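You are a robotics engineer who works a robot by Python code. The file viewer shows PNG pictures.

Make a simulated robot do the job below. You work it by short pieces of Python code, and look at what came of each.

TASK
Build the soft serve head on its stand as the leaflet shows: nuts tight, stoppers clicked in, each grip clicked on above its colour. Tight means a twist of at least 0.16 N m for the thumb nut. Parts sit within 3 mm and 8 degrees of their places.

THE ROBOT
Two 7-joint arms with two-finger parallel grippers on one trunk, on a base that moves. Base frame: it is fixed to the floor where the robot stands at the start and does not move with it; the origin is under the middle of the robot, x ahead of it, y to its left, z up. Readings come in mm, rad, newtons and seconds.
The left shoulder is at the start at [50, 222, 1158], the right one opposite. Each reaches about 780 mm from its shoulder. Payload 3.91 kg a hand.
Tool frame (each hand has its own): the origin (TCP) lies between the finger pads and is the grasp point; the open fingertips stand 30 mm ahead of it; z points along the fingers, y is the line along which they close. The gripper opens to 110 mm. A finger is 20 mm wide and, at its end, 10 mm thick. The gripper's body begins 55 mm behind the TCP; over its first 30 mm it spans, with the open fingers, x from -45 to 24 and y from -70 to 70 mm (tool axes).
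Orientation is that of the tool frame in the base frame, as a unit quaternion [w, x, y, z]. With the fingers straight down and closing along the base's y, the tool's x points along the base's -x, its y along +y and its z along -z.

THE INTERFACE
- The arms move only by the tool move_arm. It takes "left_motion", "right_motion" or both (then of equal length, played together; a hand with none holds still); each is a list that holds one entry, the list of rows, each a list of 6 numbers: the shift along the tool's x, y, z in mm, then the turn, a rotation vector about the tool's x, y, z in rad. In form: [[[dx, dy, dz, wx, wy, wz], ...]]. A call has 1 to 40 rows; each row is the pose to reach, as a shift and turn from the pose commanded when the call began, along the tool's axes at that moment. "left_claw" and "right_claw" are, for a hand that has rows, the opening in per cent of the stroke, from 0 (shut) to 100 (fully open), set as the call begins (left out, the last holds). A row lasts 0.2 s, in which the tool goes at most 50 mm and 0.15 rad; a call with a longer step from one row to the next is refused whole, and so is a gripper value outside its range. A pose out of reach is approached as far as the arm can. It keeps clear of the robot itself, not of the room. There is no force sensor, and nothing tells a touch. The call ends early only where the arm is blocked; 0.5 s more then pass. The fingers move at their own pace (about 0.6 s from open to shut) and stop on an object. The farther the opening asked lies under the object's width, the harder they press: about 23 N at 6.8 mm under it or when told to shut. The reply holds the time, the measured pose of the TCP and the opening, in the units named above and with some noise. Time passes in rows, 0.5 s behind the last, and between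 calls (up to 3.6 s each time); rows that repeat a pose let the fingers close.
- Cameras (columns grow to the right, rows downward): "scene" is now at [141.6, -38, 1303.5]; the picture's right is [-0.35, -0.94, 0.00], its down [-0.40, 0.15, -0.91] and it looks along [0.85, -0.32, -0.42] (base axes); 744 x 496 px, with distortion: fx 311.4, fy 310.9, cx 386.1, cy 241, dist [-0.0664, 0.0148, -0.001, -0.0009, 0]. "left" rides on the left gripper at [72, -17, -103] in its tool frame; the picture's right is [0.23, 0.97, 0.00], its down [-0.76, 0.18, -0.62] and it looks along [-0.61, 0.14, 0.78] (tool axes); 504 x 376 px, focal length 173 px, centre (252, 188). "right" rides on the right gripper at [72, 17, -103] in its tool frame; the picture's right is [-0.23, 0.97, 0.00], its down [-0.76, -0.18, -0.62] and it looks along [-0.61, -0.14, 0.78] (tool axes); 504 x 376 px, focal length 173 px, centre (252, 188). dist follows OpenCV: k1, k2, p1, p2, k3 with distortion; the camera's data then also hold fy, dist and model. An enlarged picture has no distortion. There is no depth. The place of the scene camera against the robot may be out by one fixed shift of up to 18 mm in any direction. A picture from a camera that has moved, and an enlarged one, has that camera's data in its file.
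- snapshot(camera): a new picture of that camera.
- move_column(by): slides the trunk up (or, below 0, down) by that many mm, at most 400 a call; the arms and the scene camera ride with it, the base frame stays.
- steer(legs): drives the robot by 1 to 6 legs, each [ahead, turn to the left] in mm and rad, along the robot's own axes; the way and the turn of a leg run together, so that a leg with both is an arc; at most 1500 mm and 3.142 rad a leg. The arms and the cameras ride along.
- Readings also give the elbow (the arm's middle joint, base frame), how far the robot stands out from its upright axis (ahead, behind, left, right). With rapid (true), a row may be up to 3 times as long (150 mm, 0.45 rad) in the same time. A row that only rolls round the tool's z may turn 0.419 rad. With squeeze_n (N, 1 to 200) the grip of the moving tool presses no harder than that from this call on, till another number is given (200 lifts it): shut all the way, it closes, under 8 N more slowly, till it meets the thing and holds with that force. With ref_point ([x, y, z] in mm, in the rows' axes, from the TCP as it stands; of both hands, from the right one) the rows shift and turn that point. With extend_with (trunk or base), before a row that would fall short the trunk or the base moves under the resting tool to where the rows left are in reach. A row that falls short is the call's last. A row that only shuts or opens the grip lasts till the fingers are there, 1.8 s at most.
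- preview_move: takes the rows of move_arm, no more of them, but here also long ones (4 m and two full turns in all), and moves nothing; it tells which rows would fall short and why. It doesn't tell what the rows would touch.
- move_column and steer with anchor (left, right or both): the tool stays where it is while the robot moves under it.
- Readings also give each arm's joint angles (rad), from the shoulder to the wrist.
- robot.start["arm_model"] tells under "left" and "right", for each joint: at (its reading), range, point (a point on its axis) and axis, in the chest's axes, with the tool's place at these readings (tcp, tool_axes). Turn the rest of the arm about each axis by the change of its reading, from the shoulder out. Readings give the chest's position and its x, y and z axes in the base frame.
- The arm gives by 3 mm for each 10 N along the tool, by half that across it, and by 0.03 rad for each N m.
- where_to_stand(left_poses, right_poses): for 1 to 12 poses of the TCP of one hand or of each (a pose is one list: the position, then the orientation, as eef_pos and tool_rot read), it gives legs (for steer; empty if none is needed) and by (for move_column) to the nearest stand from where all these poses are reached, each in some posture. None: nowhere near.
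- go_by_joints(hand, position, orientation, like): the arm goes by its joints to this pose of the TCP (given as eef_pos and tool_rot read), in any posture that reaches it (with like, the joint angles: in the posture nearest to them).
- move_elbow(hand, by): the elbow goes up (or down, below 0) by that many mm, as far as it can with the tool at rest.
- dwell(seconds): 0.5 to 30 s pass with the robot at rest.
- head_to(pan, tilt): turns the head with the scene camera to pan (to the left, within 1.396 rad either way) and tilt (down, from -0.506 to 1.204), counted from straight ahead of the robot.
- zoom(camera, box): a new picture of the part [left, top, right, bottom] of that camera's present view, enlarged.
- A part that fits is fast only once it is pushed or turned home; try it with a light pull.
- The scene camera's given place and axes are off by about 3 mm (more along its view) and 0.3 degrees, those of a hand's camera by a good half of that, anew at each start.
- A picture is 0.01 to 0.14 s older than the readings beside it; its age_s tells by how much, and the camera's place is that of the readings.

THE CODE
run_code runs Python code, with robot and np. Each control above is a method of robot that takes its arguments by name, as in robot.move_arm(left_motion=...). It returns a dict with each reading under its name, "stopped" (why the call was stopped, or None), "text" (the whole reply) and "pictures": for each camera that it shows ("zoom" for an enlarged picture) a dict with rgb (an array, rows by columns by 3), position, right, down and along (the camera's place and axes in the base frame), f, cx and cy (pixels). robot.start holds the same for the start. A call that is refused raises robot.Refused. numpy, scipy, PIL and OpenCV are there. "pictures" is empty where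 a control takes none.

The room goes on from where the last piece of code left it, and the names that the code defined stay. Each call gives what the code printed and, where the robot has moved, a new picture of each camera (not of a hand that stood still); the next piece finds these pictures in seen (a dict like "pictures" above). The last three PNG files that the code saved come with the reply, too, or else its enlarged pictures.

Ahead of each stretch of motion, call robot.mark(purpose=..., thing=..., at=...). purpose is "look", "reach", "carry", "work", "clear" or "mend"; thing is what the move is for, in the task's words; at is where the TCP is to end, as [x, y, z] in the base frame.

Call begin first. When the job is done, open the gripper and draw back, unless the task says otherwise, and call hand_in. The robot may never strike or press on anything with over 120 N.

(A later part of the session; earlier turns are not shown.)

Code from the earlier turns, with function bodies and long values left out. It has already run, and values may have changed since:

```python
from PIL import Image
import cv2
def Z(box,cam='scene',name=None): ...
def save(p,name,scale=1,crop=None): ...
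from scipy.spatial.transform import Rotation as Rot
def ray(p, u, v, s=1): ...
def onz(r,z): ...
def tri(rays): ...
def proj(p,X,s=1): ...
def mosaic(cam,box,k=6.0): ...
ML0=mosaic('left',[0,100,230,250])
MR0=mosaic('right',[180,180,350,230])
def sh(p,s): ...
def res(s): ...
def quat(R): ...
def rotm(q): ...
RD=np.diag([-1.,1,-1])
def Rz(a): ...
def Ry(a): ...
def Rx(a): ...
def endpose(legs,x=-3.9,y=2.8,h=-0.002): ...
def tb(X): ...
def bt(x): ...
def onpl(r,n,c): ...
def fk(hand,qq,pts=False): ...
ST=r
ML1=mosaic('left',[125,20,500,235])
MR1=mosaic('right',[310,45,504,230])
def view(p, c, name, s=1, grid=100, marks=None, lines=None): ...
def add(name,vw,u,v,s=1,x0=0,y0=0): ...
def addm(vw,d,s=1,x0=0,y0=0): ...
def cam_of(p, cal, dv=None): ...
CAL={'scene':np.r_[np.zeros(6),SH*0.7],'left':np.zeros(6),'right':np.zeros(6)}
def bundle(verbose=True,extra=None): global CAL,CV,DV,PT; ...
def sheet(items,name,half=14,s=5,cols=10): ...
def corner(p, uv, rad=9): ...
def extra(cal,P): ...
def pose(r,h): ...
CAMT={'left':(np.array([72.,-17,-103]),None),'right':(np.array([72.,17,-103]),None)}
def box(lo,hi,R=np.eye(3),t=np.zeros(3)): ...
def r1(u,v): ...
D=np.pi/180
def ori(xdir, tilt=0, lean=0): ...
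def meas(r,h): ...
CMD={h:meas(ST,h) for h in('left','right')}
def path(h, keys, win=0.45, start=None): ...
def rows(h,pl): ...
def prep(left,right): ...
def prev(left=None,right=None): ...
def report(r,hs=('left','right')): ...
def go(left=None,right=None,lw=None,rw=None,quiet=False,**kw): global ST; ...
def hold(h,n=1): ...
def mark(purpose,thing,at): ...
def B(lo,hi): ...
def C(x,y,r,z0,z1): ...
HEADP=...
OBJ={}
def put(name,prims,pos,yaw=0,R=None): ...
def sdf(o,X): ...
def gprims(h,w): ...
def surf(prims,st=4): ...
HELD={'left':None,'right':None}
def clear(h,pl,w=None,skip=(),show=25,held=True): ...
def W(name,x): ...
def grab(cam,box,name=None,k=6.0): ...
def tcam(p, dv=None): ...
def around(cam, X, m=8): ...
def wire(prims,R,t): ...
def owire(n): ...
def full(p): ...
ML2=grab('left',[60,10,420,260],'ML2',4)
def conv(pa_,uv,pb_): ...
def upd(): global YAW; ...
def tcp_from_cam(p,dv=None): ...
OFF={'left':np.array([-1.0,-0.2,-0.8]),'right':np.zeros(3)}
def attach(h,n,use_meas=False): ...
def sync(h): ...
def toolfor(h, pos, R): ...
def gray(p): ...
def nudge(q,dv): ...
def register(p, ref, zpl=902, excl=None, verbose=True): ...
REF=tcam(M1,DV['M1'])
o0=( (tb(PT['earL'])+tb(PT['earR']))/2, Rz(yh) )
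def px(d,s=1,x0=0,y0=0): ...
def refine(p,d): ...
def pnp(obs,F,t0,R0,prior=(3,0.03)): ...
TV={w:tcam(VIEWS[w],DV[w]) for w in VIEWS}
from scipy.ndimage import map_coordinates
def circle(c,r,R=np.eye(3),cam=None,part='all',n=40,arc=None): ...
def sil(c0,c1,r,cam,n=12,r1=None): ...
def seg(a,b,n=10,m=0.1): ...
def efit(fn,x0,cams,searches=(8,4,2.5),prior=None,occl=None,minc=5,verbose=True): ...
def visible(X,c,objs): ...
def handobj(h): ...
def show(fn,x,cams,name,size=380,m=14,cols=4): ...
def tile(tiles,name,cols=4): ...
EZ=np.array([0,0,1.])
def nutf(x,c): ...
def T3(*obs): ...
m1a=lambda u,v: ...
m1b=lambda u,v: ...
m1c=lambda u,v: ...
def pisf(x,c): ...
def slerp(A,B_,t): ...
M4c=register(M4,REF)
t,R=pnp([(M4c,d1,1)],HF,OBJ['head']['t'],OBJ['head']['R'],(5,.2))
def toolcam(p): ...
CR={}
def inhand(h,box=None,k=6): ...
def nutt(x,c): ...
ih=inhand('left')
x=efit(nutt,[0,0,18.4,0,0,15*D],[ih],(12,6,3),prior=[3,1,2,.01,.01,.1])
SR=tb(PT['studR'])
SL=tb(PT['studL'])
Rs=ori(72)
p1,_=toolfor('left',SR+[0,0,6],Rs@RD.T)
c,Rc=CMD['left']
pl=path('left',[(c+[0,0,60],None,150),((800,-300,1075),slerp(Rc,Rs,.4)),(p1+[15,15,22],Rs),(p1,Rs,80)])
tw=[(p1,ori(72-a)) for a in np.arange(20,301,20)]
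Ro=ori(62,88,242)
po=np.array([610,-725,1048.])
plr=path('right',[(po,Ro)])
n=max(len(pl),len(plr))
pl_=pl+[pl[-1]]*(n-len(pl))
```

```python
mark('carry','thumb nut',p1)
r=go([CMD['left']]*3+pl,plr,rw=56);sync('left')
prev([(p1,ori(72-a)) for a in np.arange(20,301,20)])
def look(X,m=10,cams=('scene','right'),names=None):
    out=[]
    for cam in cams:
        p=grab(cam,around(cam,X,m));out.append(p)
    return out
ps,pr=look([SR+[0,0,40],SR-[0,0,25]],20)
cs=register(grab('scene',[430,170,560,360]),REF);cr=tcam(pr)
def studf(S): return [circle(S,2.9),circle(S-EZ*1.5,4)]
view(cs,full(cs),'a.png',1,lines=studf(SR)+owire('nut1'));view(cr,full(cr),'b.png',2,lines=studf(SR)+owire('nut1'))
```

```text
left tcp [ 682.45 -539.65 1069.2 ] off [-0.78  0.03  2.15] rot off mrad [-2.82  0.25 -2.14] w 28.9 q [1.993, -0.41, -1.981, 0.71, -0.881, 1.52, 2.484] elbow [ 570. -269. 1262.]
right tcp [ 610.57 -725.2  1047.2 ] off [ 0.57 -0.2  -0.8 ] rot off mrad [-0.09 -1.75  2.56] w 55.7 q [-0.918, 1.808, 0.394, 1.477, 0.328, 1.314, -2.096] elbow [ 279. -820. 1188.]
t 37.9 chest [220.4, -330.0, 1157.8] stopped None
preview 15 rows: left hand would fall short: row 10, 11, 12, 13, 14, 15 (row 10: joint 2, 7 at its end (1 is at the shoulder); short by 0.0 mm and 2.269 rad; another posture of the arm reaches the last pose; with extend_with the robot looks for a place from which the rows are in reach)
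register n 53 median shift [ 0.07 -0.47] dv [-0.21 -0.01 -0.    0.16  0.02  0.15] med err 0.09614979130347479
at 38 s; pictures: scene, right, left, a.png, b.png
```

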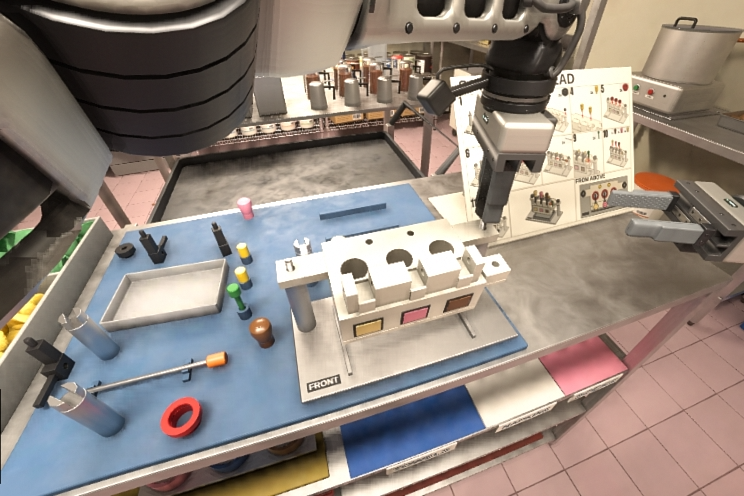

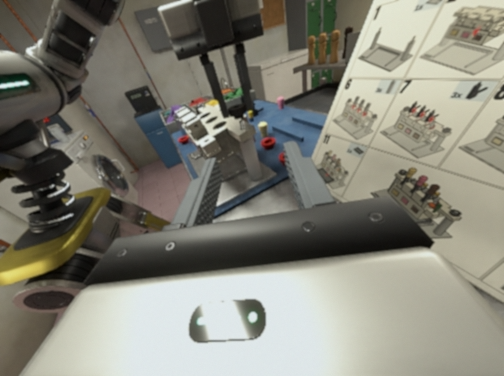

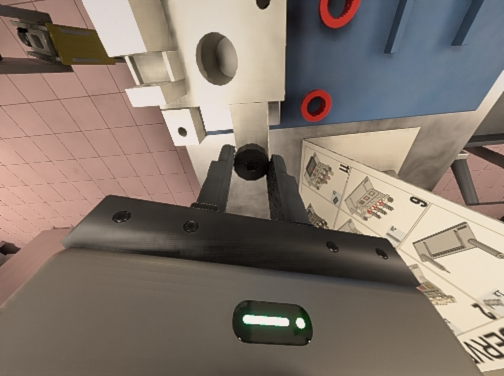

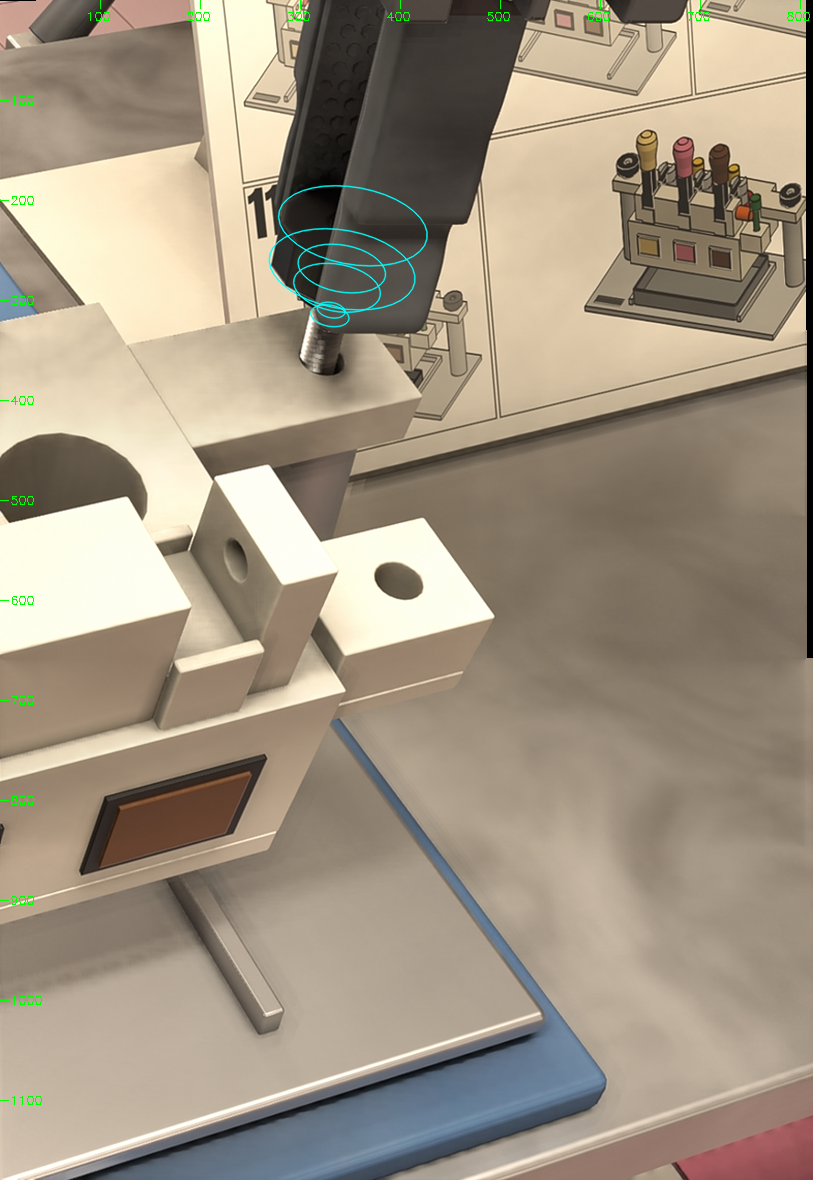

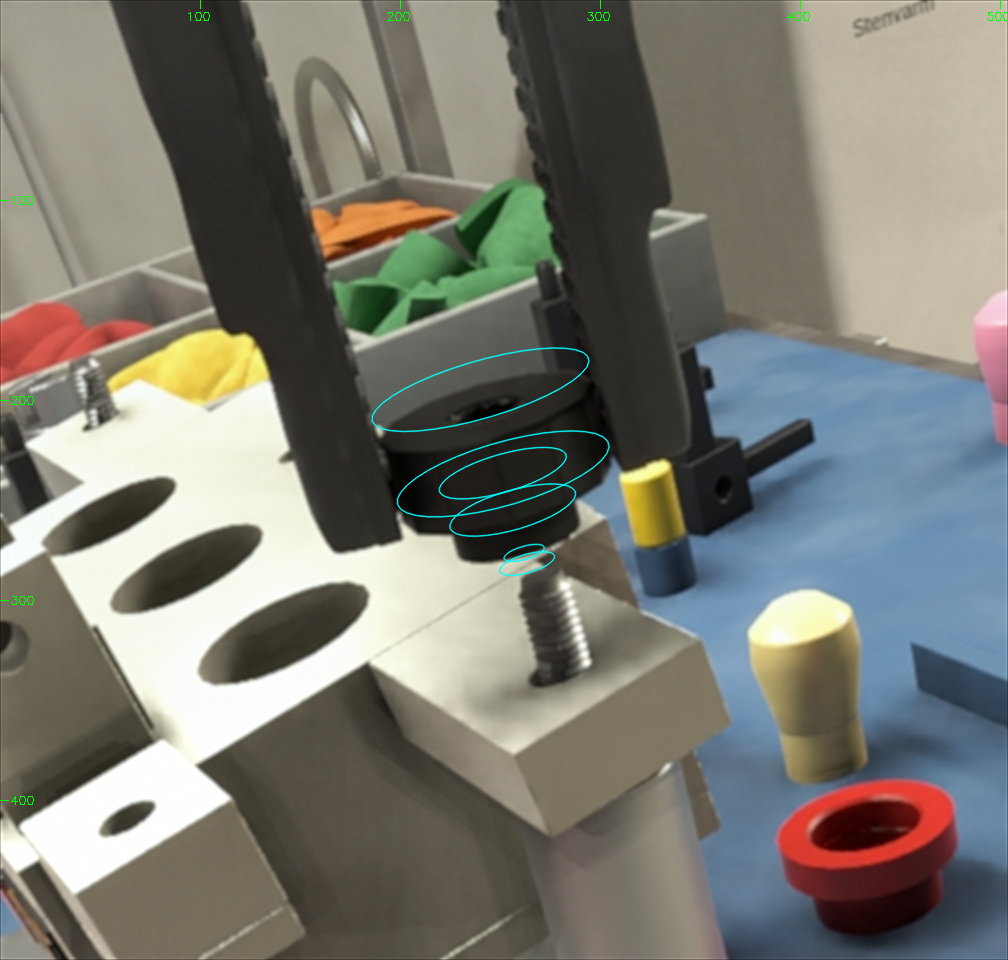

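```python
def rows(h,pl):
    p0,R0=CMD[h];out=[];last=np.zeros(3)
    for p,R in pl:
        w=Rot.from_matrix(R0.T@R).as_rotvec();a=np.linalg.norm(w)
        if a>1e-9: w=min([w/a*(a+k*2*np.pi) for k in(-1,0,1)],key=lambda c:np.linalg.norm(c-last))
        last=w;out.append([float(b) for b in np.r_[R0.T@(p-p0),w]])
    return out
HD=dict(rb=15.5,ab=-20,rs=4.6,as_=16.1,rp=4.6,ap=-63,bp=-104.6,zp=6,af=-80,ak=30,bw=85,ew=16,el=141,lf=-76,lk=-50,lz=34.5,sw=8.75,lo=74.75,rr=3.8,zr=25.4,ar=-63,be=118)
def rect(a0,a1,b0,b1,z,n=8): 
    c=[(a0,b0,z),(a1,b0,z),(a1,b1,z),(a0,b1,z)];return [seg(c[i],c[(i+1)%4],n) for i in range(4)]
RX=Rx(np.pi/2)
def headloc(d,holes=True,rod=False):
    L=[]
    if holes:
        L+=[circle(np.array([d['ab'],b,0.]),d['rb'],n=36) for b in(-55,0,55)]+[circle(np.array([d['as_'],b,0.]),d['rs'],n=20) for b in(-27.5,27.5)]+[circle(np.array([d['ap'],d['bp'],d['zp']]),d['rp'],n=20)]
    af,ak,bw,ew,el=d['af'],d['ak'],d['bw'],d['ew'],d['el']
    L+=[seg((ak,-bw,0),(ak,bw,0),24),seg((af,-bw,0),(af,bw,0),24),seg((af,bw,0),(-ew,bw,0),10),seg((-50,-bw,0),(-ew,-bw,0),6)]
    for s in(-1,1):
        L+=[seg((ew,s*bw,0),(ak,s*bw,0),4),seg((ew,s*bw,0),(ew,s*el,0),10),seg((-ew,s*bw,0),(-ew,s*el,0),10),seg((-ew,s*el,0),(ew,s*el,0),8)]
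        for b0,b1 in((d['sw'],55-d['sw']),(55+d['sw'],d['lo'])): L+=rect(d['lf'],d['lk'],s*b0,s*b1,d['lz'],6)
    L+=rect(d['lf'],d['lk'],-d['be'],-bw,d['zp'],6)
    if rod: L+=[circle(np.array([d['ar'],b,d['zr']]),d['rr'],RX,n=16) for s in(-1,1) for b in(s*d['sw'],s*(55-d['sw']),s*(55+d['sw']),s*d['lo'])]
    return L
keys=list(HD)
def hf0(x,c): return [a@o0[1].T+o0[0] for a in headloc(dict(zip(keys,x)),rod=True)]
TV['ML2']['st']=ML2['st']
h0=dict(pr=HEADP,t=o0[0],R=o0[1])
cams=[TV[w] for w in('M0','ML0','M1','ML1','MR1','ML2')]
x=efit(hf0,[HD[k] for k in keys],cams,(4,3,2),prior=[1]*len(keys),occl=[h0,handobj('left')],verbose=False)
HD=dict(zip(keys,x));print({k:round(float(v),2) for k,v in HD.items()})
def vis_curves(cs,c,occl):
    out=[]
    for a in cs:
        ok=visible(a,c,occl);i=0
        for g in np.split(np.arange(len(a)),np.where(np.diff(ok.astype(int))!=0)[0]+1):
            if ok[g[0]] and len(g)>1: out.append(a[g])
    return out
c=TV['ML2'];view(c,[400,20,900,780],'a.png',1.5,lines=vis_curves(hf0(x,c),c,[h0,handobj('left')]))
```

```text
{'rb': 15.85, 'ab': -19.78, 'rs': 4.53, 'as_': 16.26, 'rp': 4.58, 'ap': -62.93, 'bp': -104.66, 'zp': 5.87, 'af': -80.12, 'ak': 30.26, 'bw': 85.09, 'ew': 16.06, 'el': 140.92, 'lf': -76.01, 'lk': -49.86, 'lz': 34.83, 'sw': 8.64, 'lo': 74.91, 'rr': 4.01, 'zr': 25.99, 'ar': -63.27, 'be': 118.03}
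at 38 s; pictures: a.png
```

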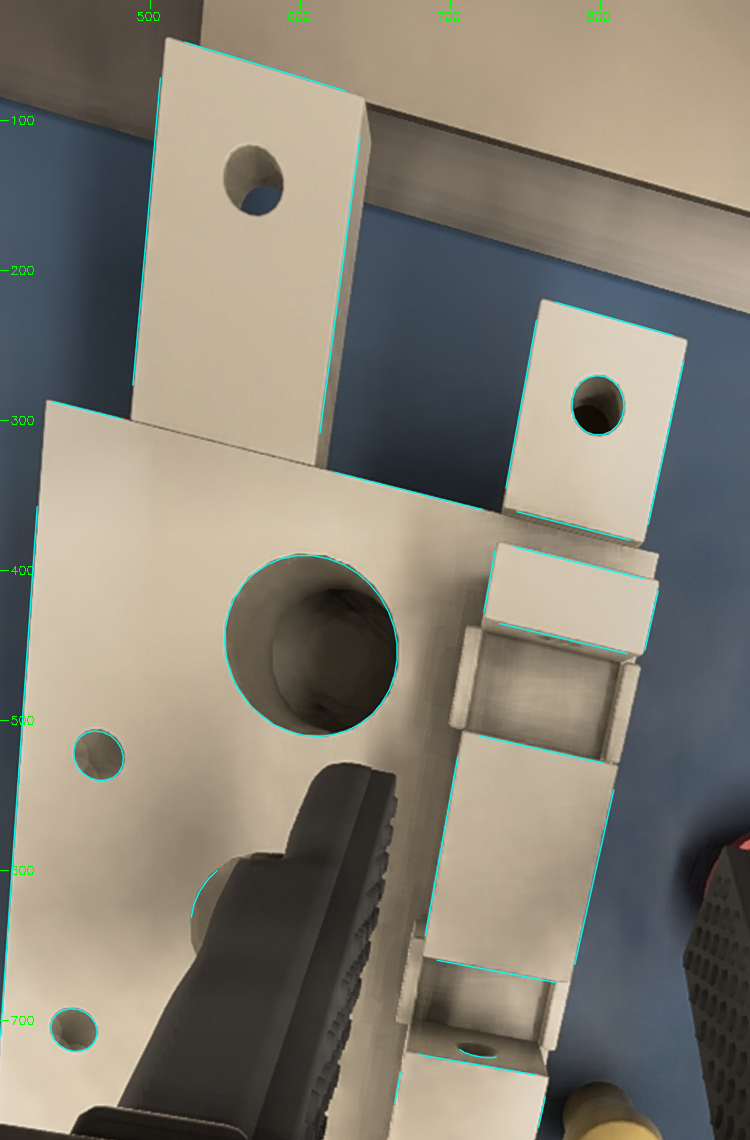

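```python
HD.update(ab=-20,as_=16.1,ap=-63,zp=6,af=-80,ak=30.1,bw=85,ew=16,el=141,lf=-76,lk=-50,lz=34.9,lo=75,zr=26,ar=-63.1,be=118)
HL=headloc(HD,rod=True)
def occl_now(extra=()):
    on=[k for k in OBJ if k not in('table','shelf','bin','leaflet') and np.linalg.norm(OBJ[k]['t'][:2]-OBJ['head']['t'][:2])<135]
    return on+[handobj('left'),handobj('right')]+list(extra)
def fithead(cams,prior=(2,.03),searches=(8,4,2),name=None):
    o=OBJ['head'];t0,R0=o['t'],o['R']
    fn=lambda x,c:[a@(Rot.from_rotvec(x[3:]/1e3).as_matrix()@R0).T+t0+x[:3] for a in HL]
    x=efit(fn,np.zeros(6),cams,searches,prior=[prior[0]]*3+[prior[1]*1e3]*3,occl=occl_now())
    return t0+x[:3],Rot.from_rotvec(x[3:]/1e3).as_matrix()@R0
def regcam(c,prior=(1.5,3),searches=(12,6,2.5),name=None,s=1,more=None):
    # nudge camera c so that the head model fits
    o=OBJ['head'];Lw=[a@o['R'].T+o['t'] for a in HL]+(more or []);pc=c['position']
    fn=lambda x,cc:[(a-pc-x[:3])@Rot.from_rotvec(x[3:]/1e3).as_matrix()+pc for a in Lw]
    oc=occl_now()
    x=efit(fn,np.zeros(6),[c],searches,prior=[prior[0]]*3+[prior[1]]*3,occl=oc)
    q=nudge(c,np.r_[x[:3],x[3:]/1e3])
    if name: view(q,full(q),name,s,lines=vis_curves(Lw,q,oc))
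    return q
def toolpose(c):
    # tool pose in the table frame from a registered hand camera
    tc=toolcam(c);Rt=np.array([tc['right'],tc['down'],tc['along']]).T;Rw=np.array([c['right'],c['down'],c['along']]).T
    R=Rw@Rt.T;return c['position']-R@tc['position'],R
t,R=fithead([M4c]);print(t,Rot.from_matrix(R).as_rotvec()/D);put('head',HEADP,t,R=R)
cr=regcam(tcam(grab('right',[160,70,290,190])),name='a.png',s=1.2)
cl=regcam(tcam(grab('left',[115,0,300,190],None,4)),name='b.png',s=1)
p,R=toolpose(cl);print('tcp by camera',p,p-CMD['left'][0],Rot.from_matrix(R@CMD['left'][1].T).as_rotvec()*1e3)
print('nut bottom vs stud',p+R@HELD['left'][2]-SR)
def nutw(x,c):
    b=x[:3];return [circle(b+EZ*16,14.7),circle(b+EZ*5,14.7,cam=c,part='near',arc=1.1),circle(b,x[3],cam=c,part='near')]+sil(b+EZ*.5,b+EZ*3,x[3],c,4)
b0=p+R@HELD['left'][2];x=efit(nutw,[*b0,9],[cr],(6,3,2),prior=[1,1,1,1]);print('by right cam',x[:3]-SR)
show(lambda x,c:nutw(x,c)+studf(SR)+sil(SR-EZ*2,SR-EZ*12,4,c),x,[cr],'c.png',500,30)
```

```text
efit [-0.27  0.04  0.69  4.62 -8.35  2.97] n [378] inl 0.98
[ 681.76 -414.29 1014.82] [ 0.07 -7.86  0.51]
efit [ 4.31  0.53 -2.05  7.92 -0.12  8.09] n [86] inl 0.64
efit [-0.49 -0.64  0.23  2.51 -1.68  0.7 ] n [153] inl 0.92
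tcp by camera [ 682.03 -539.   1068.12] [-1.21  0.68  1.07] [-1.41 -1.69 -1.03]
nut bottom vs stud [-1.15  0.13  6.57]
efit [ 693.56 -507.79 1026.59   10.97] n [42] inl 0.61
by right cam [10.01 31.41 -1.28]
at 38 s; pictures: a.png, b.png, c.png
```

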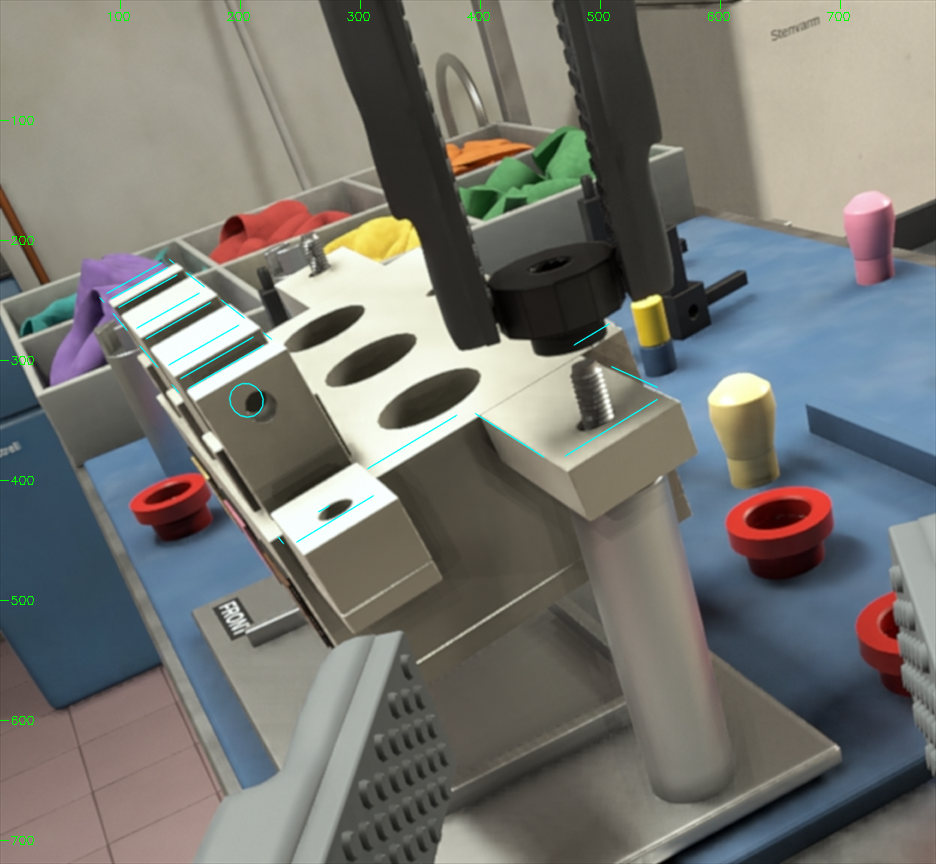

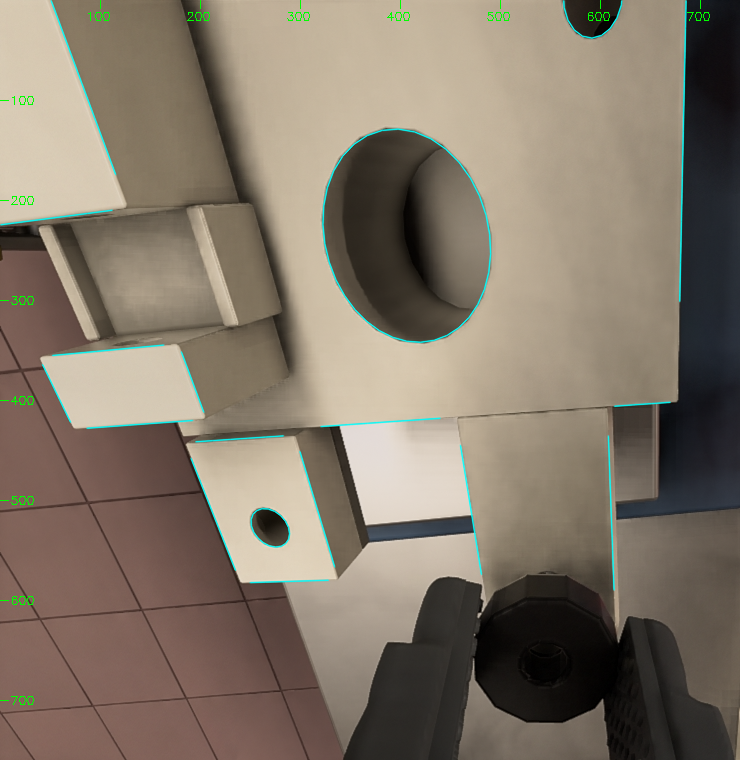

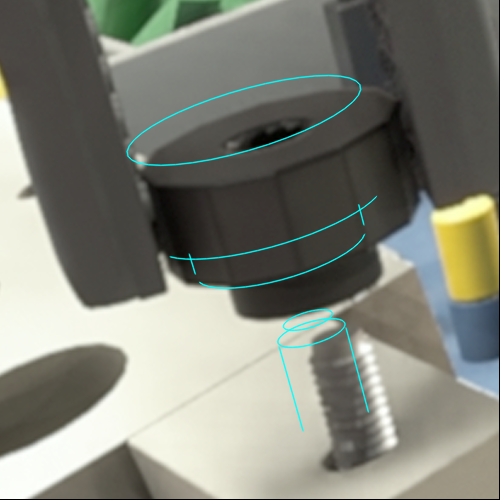

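```python
c,Rc=CMD['left']
r=go(path('left',[(c+[1.0,-0.1,-3],None,20),(c+[1.0,-0.1,-11],None,15)]))
def pair(boxr,boxs,name='a.png',sr=1.3,ss=1.0):
    a=grab('right',boxr);b=grab('scene',boxs);ims=[cv2.resize(p['rgb'],None,fx=s,fy=s,interpolation=cv2.INTER_CUBIC) for p,s in((a,sr),(b,ss))]
    Hh=max(i.shape[0] for i in ims);im=np.hstack([np.pad(i,((0,Hh-i.shape[0]),(0,0),(0,0))) for i in ims]);Image.fromarray((255*(im/255.)**0.8).astype(np.uint8)).save(name);return a,b
a,b=pair([190,85,274,147],[425,190,549,272])
```

```text
left tcp [ 684.76 -540.24 1056.5 ] off [ 0.52 -0.46  0.45] rot off mrad [-2.82  0.25 -2.14] w 28.9 q [1.972, -0.41, -1.991, 0.716, -0.892, 1.499, 2.485] elbow [ 571. -271. 1254.]
t 39.2 chest [220.5, -330.1, 1157.8] stopped None
at 39 s; pictures: scene, left, a.png
```

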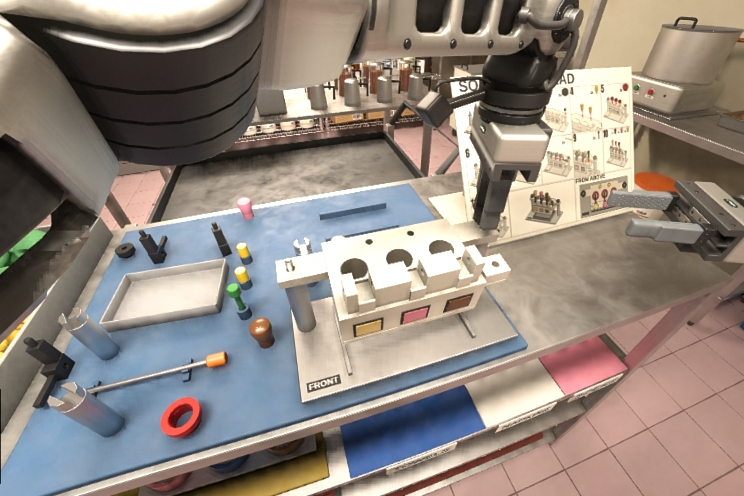

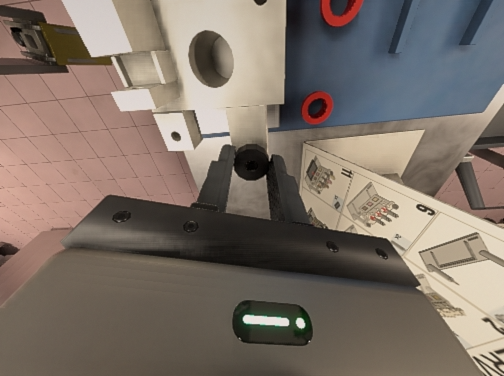

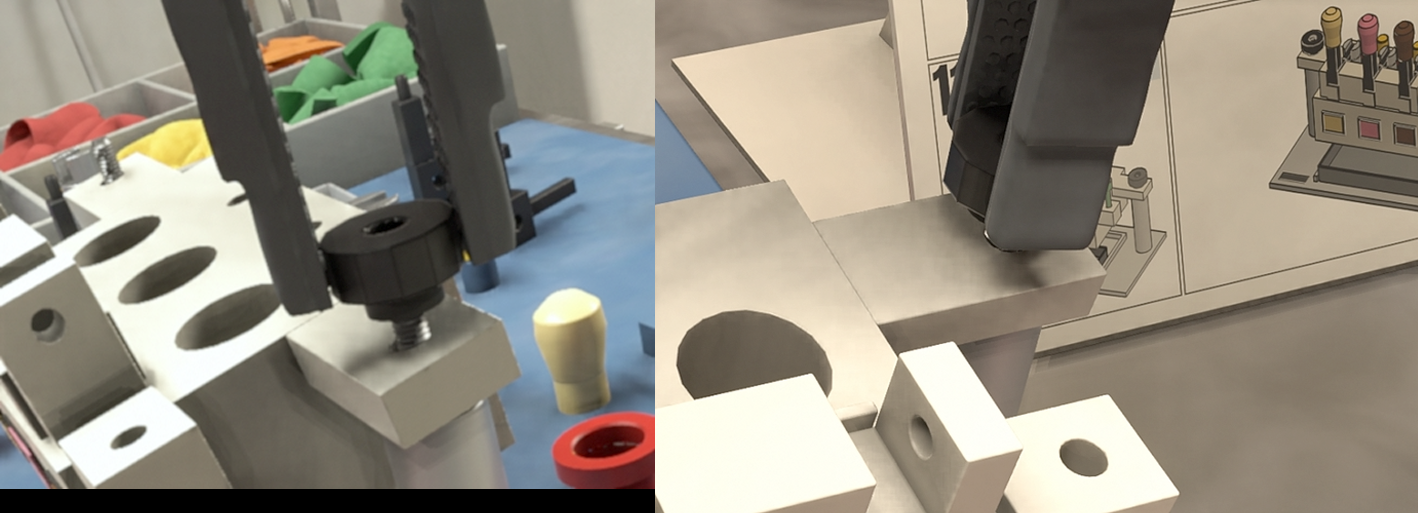

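```python
c,Rc=CMD['left']
r=go(path('left',[(c+[0,0,-4],None,12)]))
def zest(h):
    s=robot.snapshot(camera=h)['pictures'][h];p,R=meas(ST,h);a=tb(s['position'])-R@CAMT[h][0]
    q=ST[h+'_joint angles'];x,Rk=fk(h,q);Rch=np.array(ST['chest axes']);b=tb(np.array(ST['chest position'])+Rch.T@x)
    print('off by reading',p-CMD[h][0],'cam',a-CMD[h][0],'fk',b-CMD[h][0]);return (p+a+b)/3
zest('left')
a,b=pair([190,85,274,147],[425,190,549,272])
```

```text
left tcp [ 683.44 -540.22 1052.5 ] off [-0.79 -0.44  0.45] rot off mrad [ 0.25  2.82 -0.44] w 29.1 q [1.963, -0.414, -1.995, 0.714, -0.892, 1.497, 2.484] elbow [ 574. -274. 1254.]
t 40.3 chest [220.2, -329.9, 1157.7] stopped None
off by reading [-0.79 -0.44  0.45] cam [-0.04  0.27  0.85] fk [-0.97 -0.5  -0.03]
at 40 s; pictures: scene, left, a.png
```

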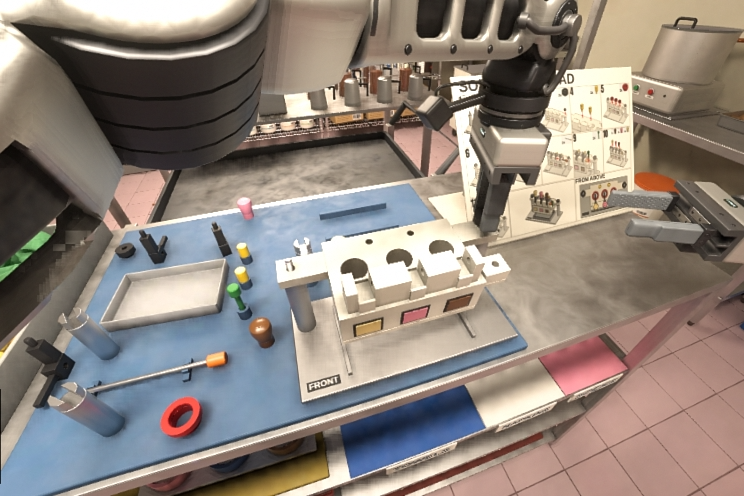

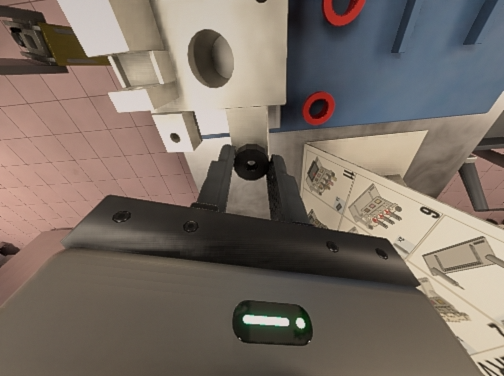

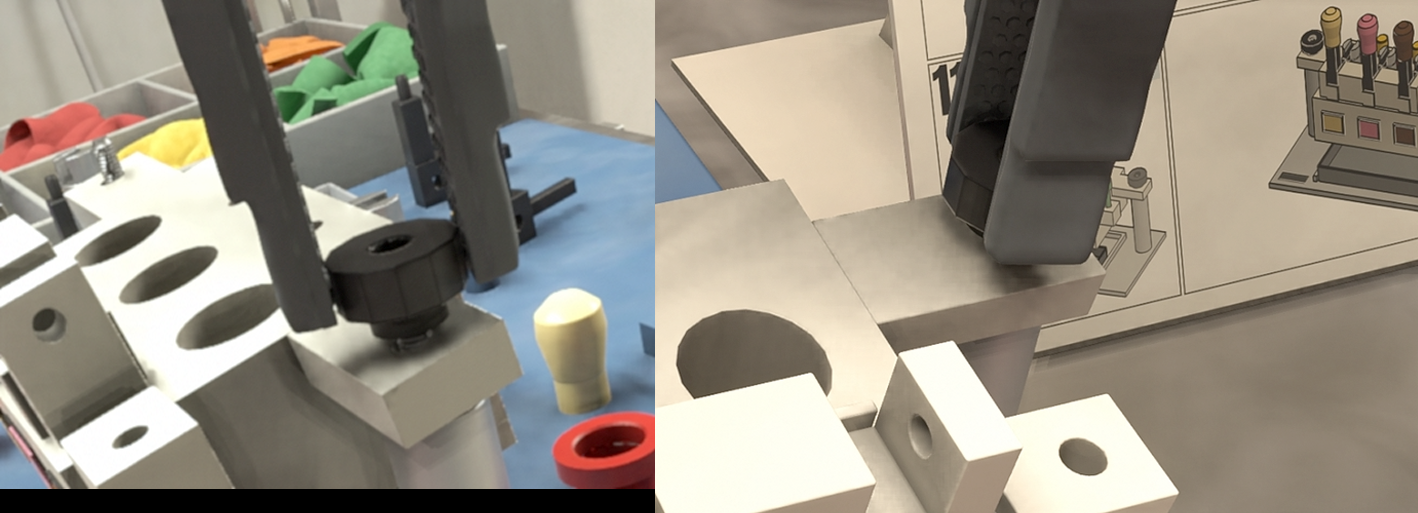

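```python
c,Rc=CMD['left']
r=go(path('left',[(c+[0,0,-4.5],None,12)]))
zest('left')
a,b=pair([190,85,274,147],[425,190,549,272])
```

```text
left tcp [ 683.41 -540.02 1052.5 ] off [-0.82 -0.24  4.95] rot off mrad [-4.1   1.78 -0.44] w 28.8 q [1.963, -0.408, -1.995, 0.719, -0.894, 1.491, 2.485] elbow [ 578. -274. 1253.]
t 41.3 chest [220.5, -330.6, 1159.0] stopped None
off by reading [-0.82 -0.24  4.95] cam [-0.4  -0.45  4.56] fk [ 1.38 -0.4   5.94]
at 41 s; pictures: scene, a.png
```

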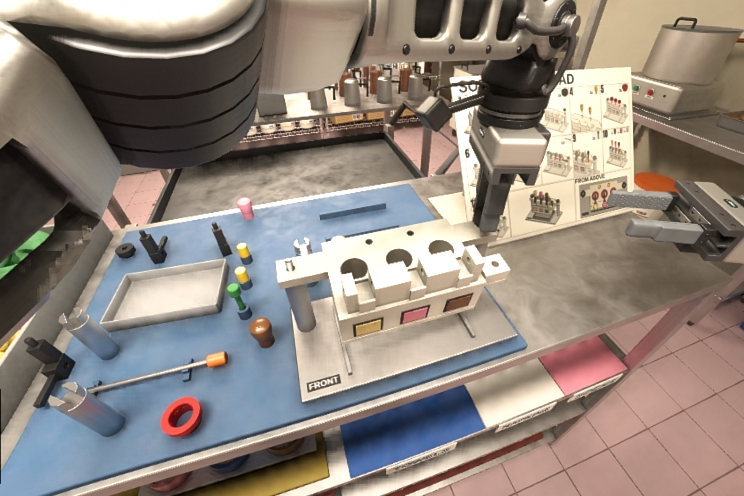

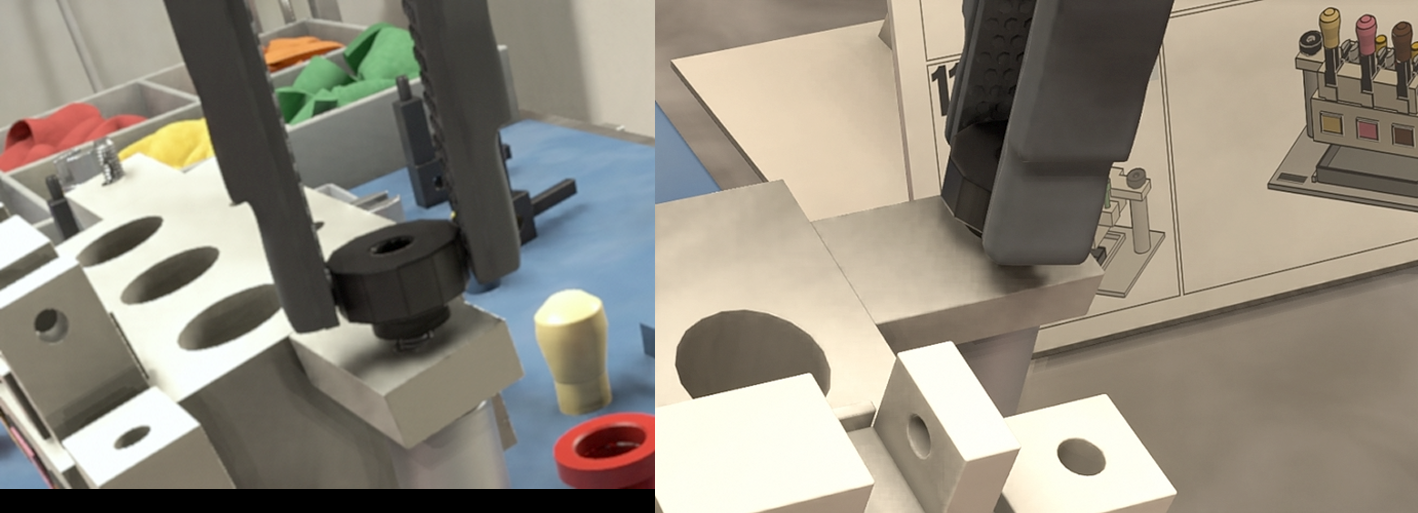

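```python
def roll(h,deg,dz0=0,dxy=(0,0),step=0.38,dz1=0):
    # clockwise seen from above for deg>0 (tool pointing down): first and last rows may shift
    c,R=CMD[h];tot=abs(deg)*D;n=max(1,int(np.ceil((tot-0.67)/step)))
    st=np.r_[0.1,0.24,[(tot-0.67)/n]*n,0.23,0.1] if tot>0.9 else np.full(int(np.ceil(tot/0.14)),tot/np.ceil(tot/0.14))
    a=np.cumsum(st)*np.sign(deg);p=c+[dxy[0],dxy[1],dz0]
    out=[(p,R@Rz(x)) for x in a];out[-1]=(p+[0,0,dz1],out[-1][1]);return out
pl=roll('left',300,dz0=2.2,dxy=(-0.2,0.2));prev(pl)
mark('work','thumb nut',pl[-1][0])
r=go(pl,squeeze_n=12)
zest('left')
a,b=pair([190,85,274,147],[425,190,549,272])
```

```text
preview 17 rows: every row is in reach
left tcp [ 683.77 -540.37 1052.3 ] off [-0.27 -0.8   2.55] rot off mrad [-0.68 -1.88 -1.51] w 29.2 q [1.789, -0.368, -1.606, 0.728, -1.351, 1.642, -2.672] elbow [ 594. -265. 1218.]
t 45.1 chest [220.9, -330.8, 1158.9] stopped None
off by reading [-0.27 -0.8   2.55] cam [0.6  0.2  1.09] fk [ 1.28 -1.08  3.42]
at 45 s; pictures: scene, left, a.png
```

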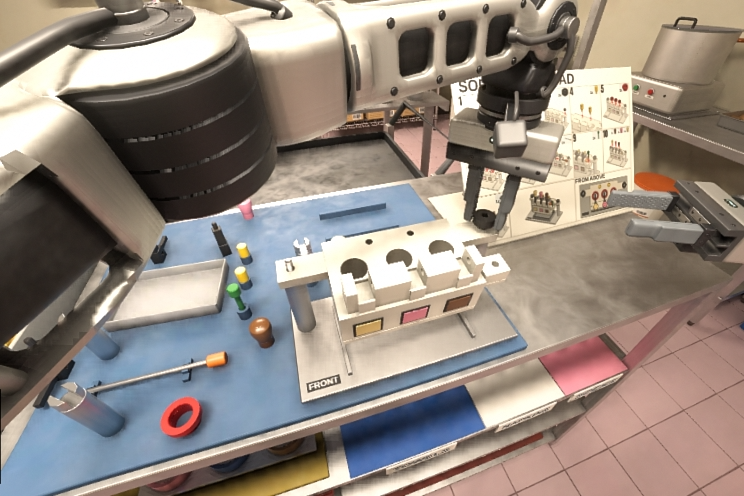

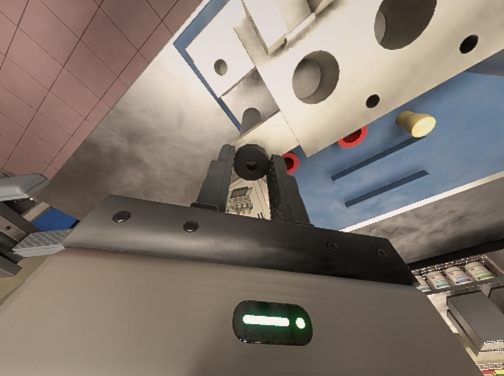

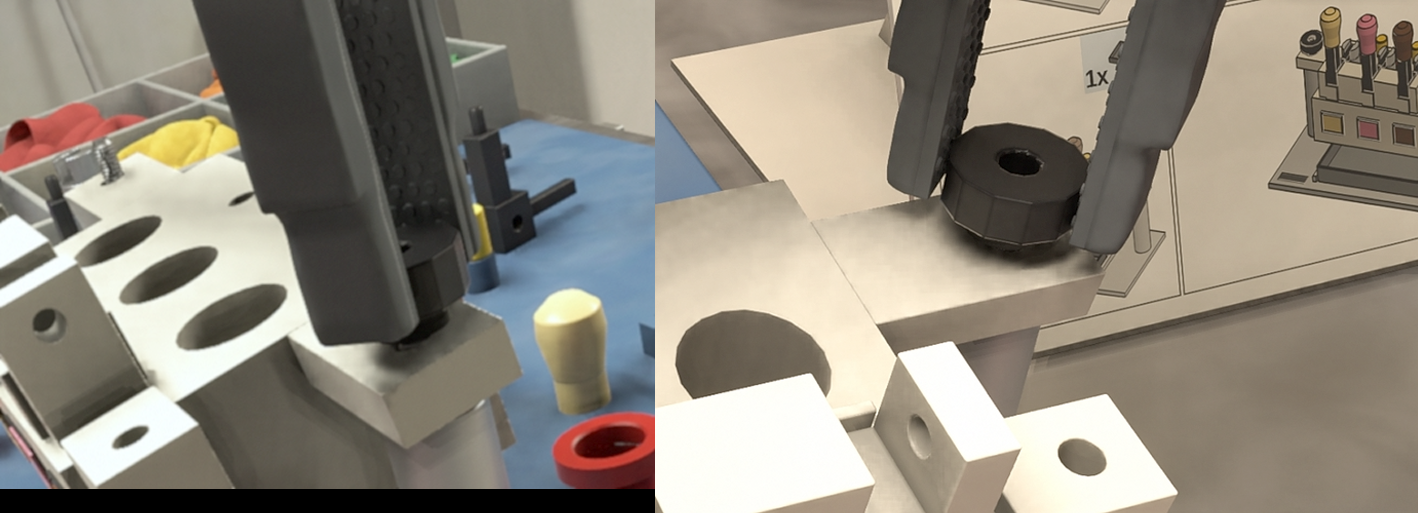

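```python
def nutpoly(S):
    def fn(x,c):
        p=np.array([S[0]+x[2],S[1]+x[3],x[0]]);a=np.arange(12)*30*D+x[1];Vx=p+np.stack([15*np.cos(a),15*np.sin(a),0*a],1)
        L=[seg(Vx[i],Vx[(i+1)%12],5,.2) for i in range(12)]+[circle(p,5.4,n=24)]
        d=c['position']-p;az=np.arctan2(d[1],d[0]);k=int(np.round((az-x01[1])/(30*D)))
        for i in range(k-2,k+2): L.append(seg(Vx[i%12]-EZ*11,Vx[(i+1)%12]-EZ*11,5,.2))
        for i in range(k-1,k+2): L.append(seg(Vx[i%12],Vx[i%12]-EZ*11,6,.2))
        return L
    return fn
def nutz(S,z0,cs,name=None):
    global x01
    fn=nutpoly(S);best=[]
    for ph in (0,10,20):
        x01=np.array([z0,ph*D,0,0]);x=efit(fn,x01,[cs],(7,4,2),prior=[2,.2,.15,.15],occl=[handobj('left')],verbose=False)
        g=cv2.GaussianBlur(np.sqrt(gray(cs).astype(np.float32)),(0,0),.8);mag=np.hypot(cv2.Sobel(g,cv2.CV_32F,1,0),cv2.Sobel(g,cv2.CV_32F,0,1))
        uv=proj(cs,np.vstack(fn(x,cs)));best.append((np.sqrt(map_coordinates(mag,[uv[:,1],uv[:,0]],order=1)).mean(),x,x01))
    sc,x,x01=max(best,key=lambda a:a[0]);print('nut top z %.2f phase %.1f'%(x[0],x[1]/D%30),x[2:],[round(float(b[0]),2) for b in best])
    if name: show(fn,x,[cs],name,400,30)
    return x
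cs=register(b,REF);x=nutz(SR,1034.3,cs,'a.png')
```

```text
register n 24 median shift [-1.11 -0.17] dv [-0.1  -0.05  0.2   0.04  0.17 -0.38] med err 0.0684714778452502
nut top z 1034.15 phase 7.7 [0.63 0.02] [2.19, 2.18, 2.05]
at 45 s; pictures: a.png
```

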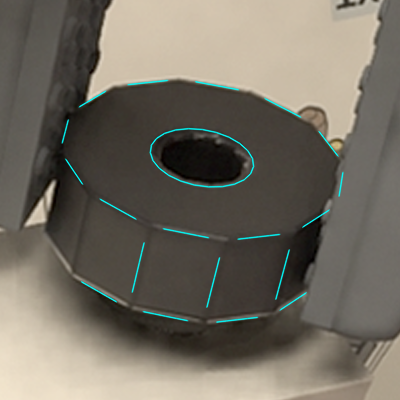

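```python
def stroke(h,deg=300,up=1.5,down=2.0,sq=12,wopen=39):
    go(hold(h),**{h[0]+'w':wopen},quiet=True)
    go(roll(h,-deg,dz0=up),quiet=True)
    r=go(hold(h),**{h[0]+'w':0},squeeze_n=sq,quiet=True);print('grip',r[h+'_width'])
    return go(roll(h,deg,dz0=-down))
HELD['left']=None
b1=b
r=stroke('left')
zest('left')
a,b=pair([190,85,274,147],[425,190,549,272])
cs=register(b,REF);x=nutz(SR,1033.3,cs)
```

```text
grip 28.5
left tcp [ 683.74 -539.47 1050.7 ] off [-0.29  0.11  1.45] rot off mrad [-7.69 -3.58 -4.22] w 27.3 q [1.782, -0.356, -1.6, 0.75, -1.361, 1.634, -2.662] elbow [ 593. -266. 1213.]
t 54.1 chest [220.5, -331.3, 1159.4] stopped None
off by reading [-0.29  0.11  1.45] cam [ 0.03 -0.57  0.9 ] fk [ 0.94 -0.92  1.84]
register n 22 median shift [-1.02  0.02] dv [ 0.44 -0.47  0.02 -0.    0.54 -0.25] med err 0.08173374056632099
nut top z 1033.38 phase 18.2 [0.07 0.62] [1.95, 2.09, 2.09]
at 54 s; pictures: scene, a.png
```

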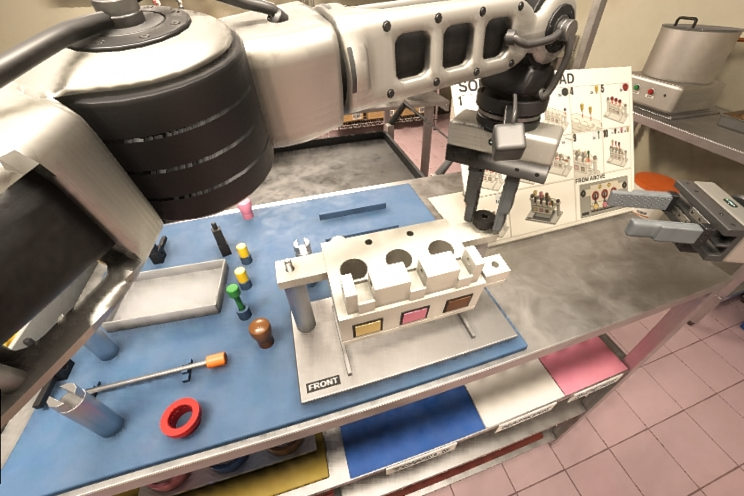

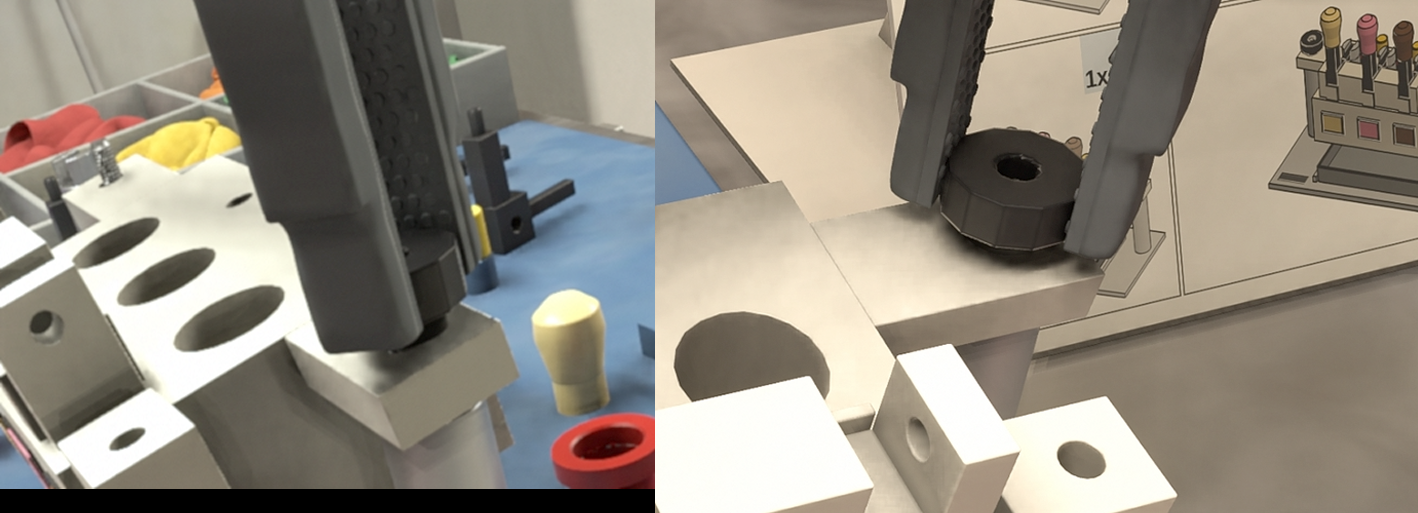

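```python
ih=inhand('left')
x=efit(nutt,[0,0,17.5,0,0,15*D],[ih],(12,6,3),prior=[3,1,2,.01,.01,.2]);show(nutt,x,[ih],'a.png',500,60)
print(ST['left_joint angles'])
```

```text
efit [ 0.98  0.51 17.1   0.03  0.    0.12] n [80] inl 0.67
[1.782, -0.356, -1.6, 0.75, -1.361, 1.634, -2.662]
at 54 s; pictures: a.png
```

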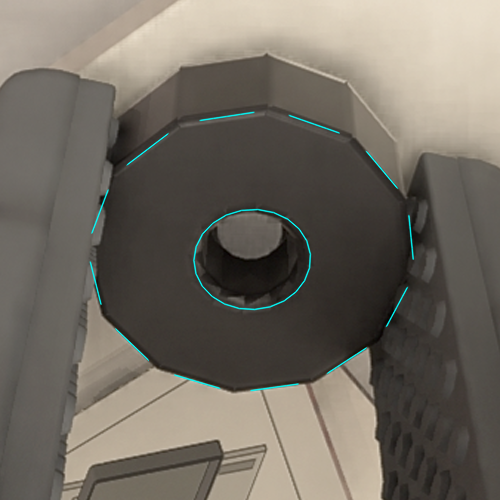

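```python
for i in range(2):
    r=stroke('left',up=0.8,down=2.0)
    zest('left')
    b=grab('scene',[425,190,549,272]);cs=register(b,REF);x=nutz(SR,1032.0-1.1*i,cs)
a,b=pair([190,85,274,147],[425,190,549,272])
```

```text
grip 29.1
left tcp [ 683.47 -539.71 1050.  ] off [-0.56 -0.13  1.95] rot off mrad [-5.64  2.05 -1.51] w 29.1 q [1.784, -0.361, -1.599, 0.738, -1.358, 1.644, -2.667] elbow [ 595. -265. 1213.]
t 63.1 chest [219.9, -331.0, 1156.4] stopped None
off by reading [-0.56 -0.13  1.95] cam [-0.51  0.4   1.07] fk [ 0.44 -0.13  1.94]
register n 23 median shift [ 0.14 -4.11] dv [-0.25 -0.34 -0.45  1.57  0.49 -0.41] med err 0.08126084925471844
nut top z 1032.47 phase 18.6 [ 0.61 -0.  ] [2.02, 2.21, 2.21]
grip 29.3
left tcp [ 683.48 -540.51 1047.4 ] off [-0.55 -0.94  0.55] rot off mrad [-7.01 -1.7  -4.22] w 28.6 q [1.772, -0.361, -1.592, 0.744, -1.377, 1.642, -2.663] elbow [ 593. -264. 1211.]
t 72.5 chest [220.9, -329.8, 1158.3] stopped None
off by reading [-0.55 -0.94  0.55] cam [-0.13  0.01  1.05] fk [0.94 0.63 0.93]
register n 19 median shift [-1.61  0.72] dv [-0.23 -0.05  0.44 -0.17  0.04 -0.25] med err 0.1260733493122359
nut top z 1030.86 phase 21.7 [0.73 0.08] [2.08, 2.05, 2.29]
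at 72 s; pictures: scene, a.png
```

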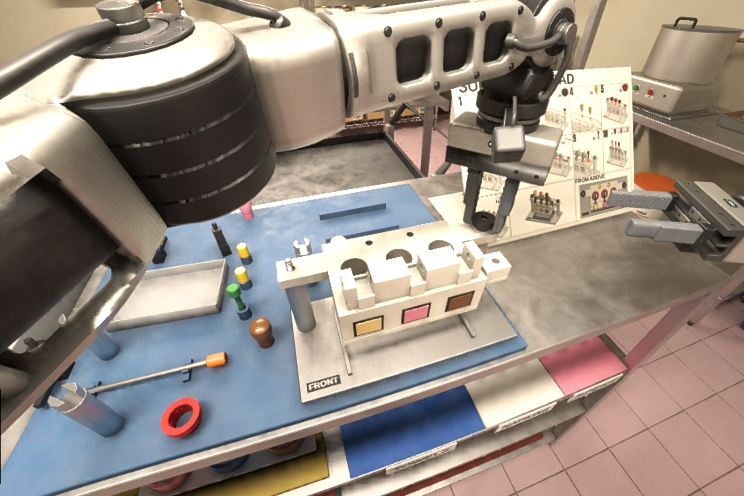

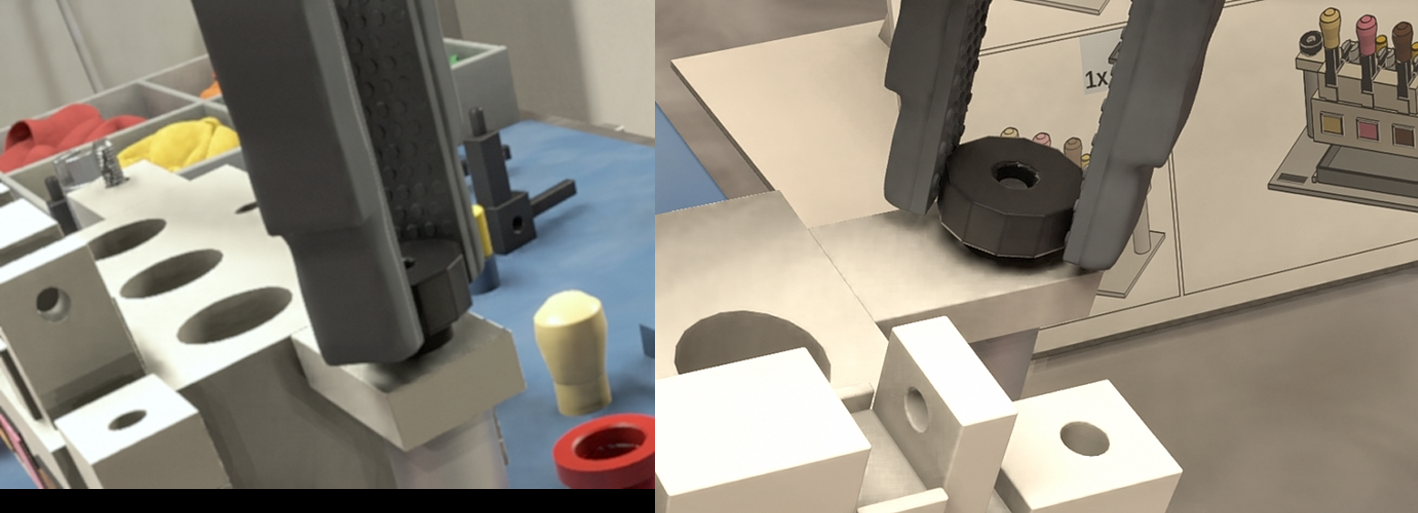

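```python
r=stroke('left',up=0.8,down=1.9)
zest('left')
a,b=pair([190,85,274,147],[425,190,549,272]);cs=register(b,REF);x=nutz(SR,1029.7,cs)
t,R=fithead([register(grab('scene',[300,215,535,350]),REF)],searches=(30,15,6,2),prior=(3,.1));print(t,Rot.from_matrix(R).as_rotvec()/D)
```

```text
grip 27.7
left tcp [ 683.56 -538.89 1046.2 ] off [-0.48  0.69  0.45] rot off mrad [0.   0.   0.26] w 27.4 q [1.768, -0.365, -1.593, 0.738, -1.377, 1.644, -2.662] elbow [ 594. -266. 1211.]
t 81.4 chest [221.2, -329.5, 1158.2] stopped None
off by reading [-0.48  0.69  0.45] cam [-1.04  0.37 -0.05] fk [0.63 0.74 0.13]
register n 20 median shift [-0.34  0.64] dv [-0.1   0.04  0.34 -0.14  0.13  0.13] med err 0.1110339119723136
nut top z 1029.85 phase 20.6 [0.65 0.01] [2.11, 2.06, 2.16]
register n 36 median shift [-0.09  0.54] dv [-0.3  -0.09  0.15  0.06 -0.43  0.13] med err 0.2168785712007093
efit [-6.45  1.16  2.75 27.04 11.79 18.98] n [105] inl 0.61
[ 675.31 -413.13 1017.57] [ 1.7  -7.19  1.49]
at 81 s; pictures: scene, a.png
```

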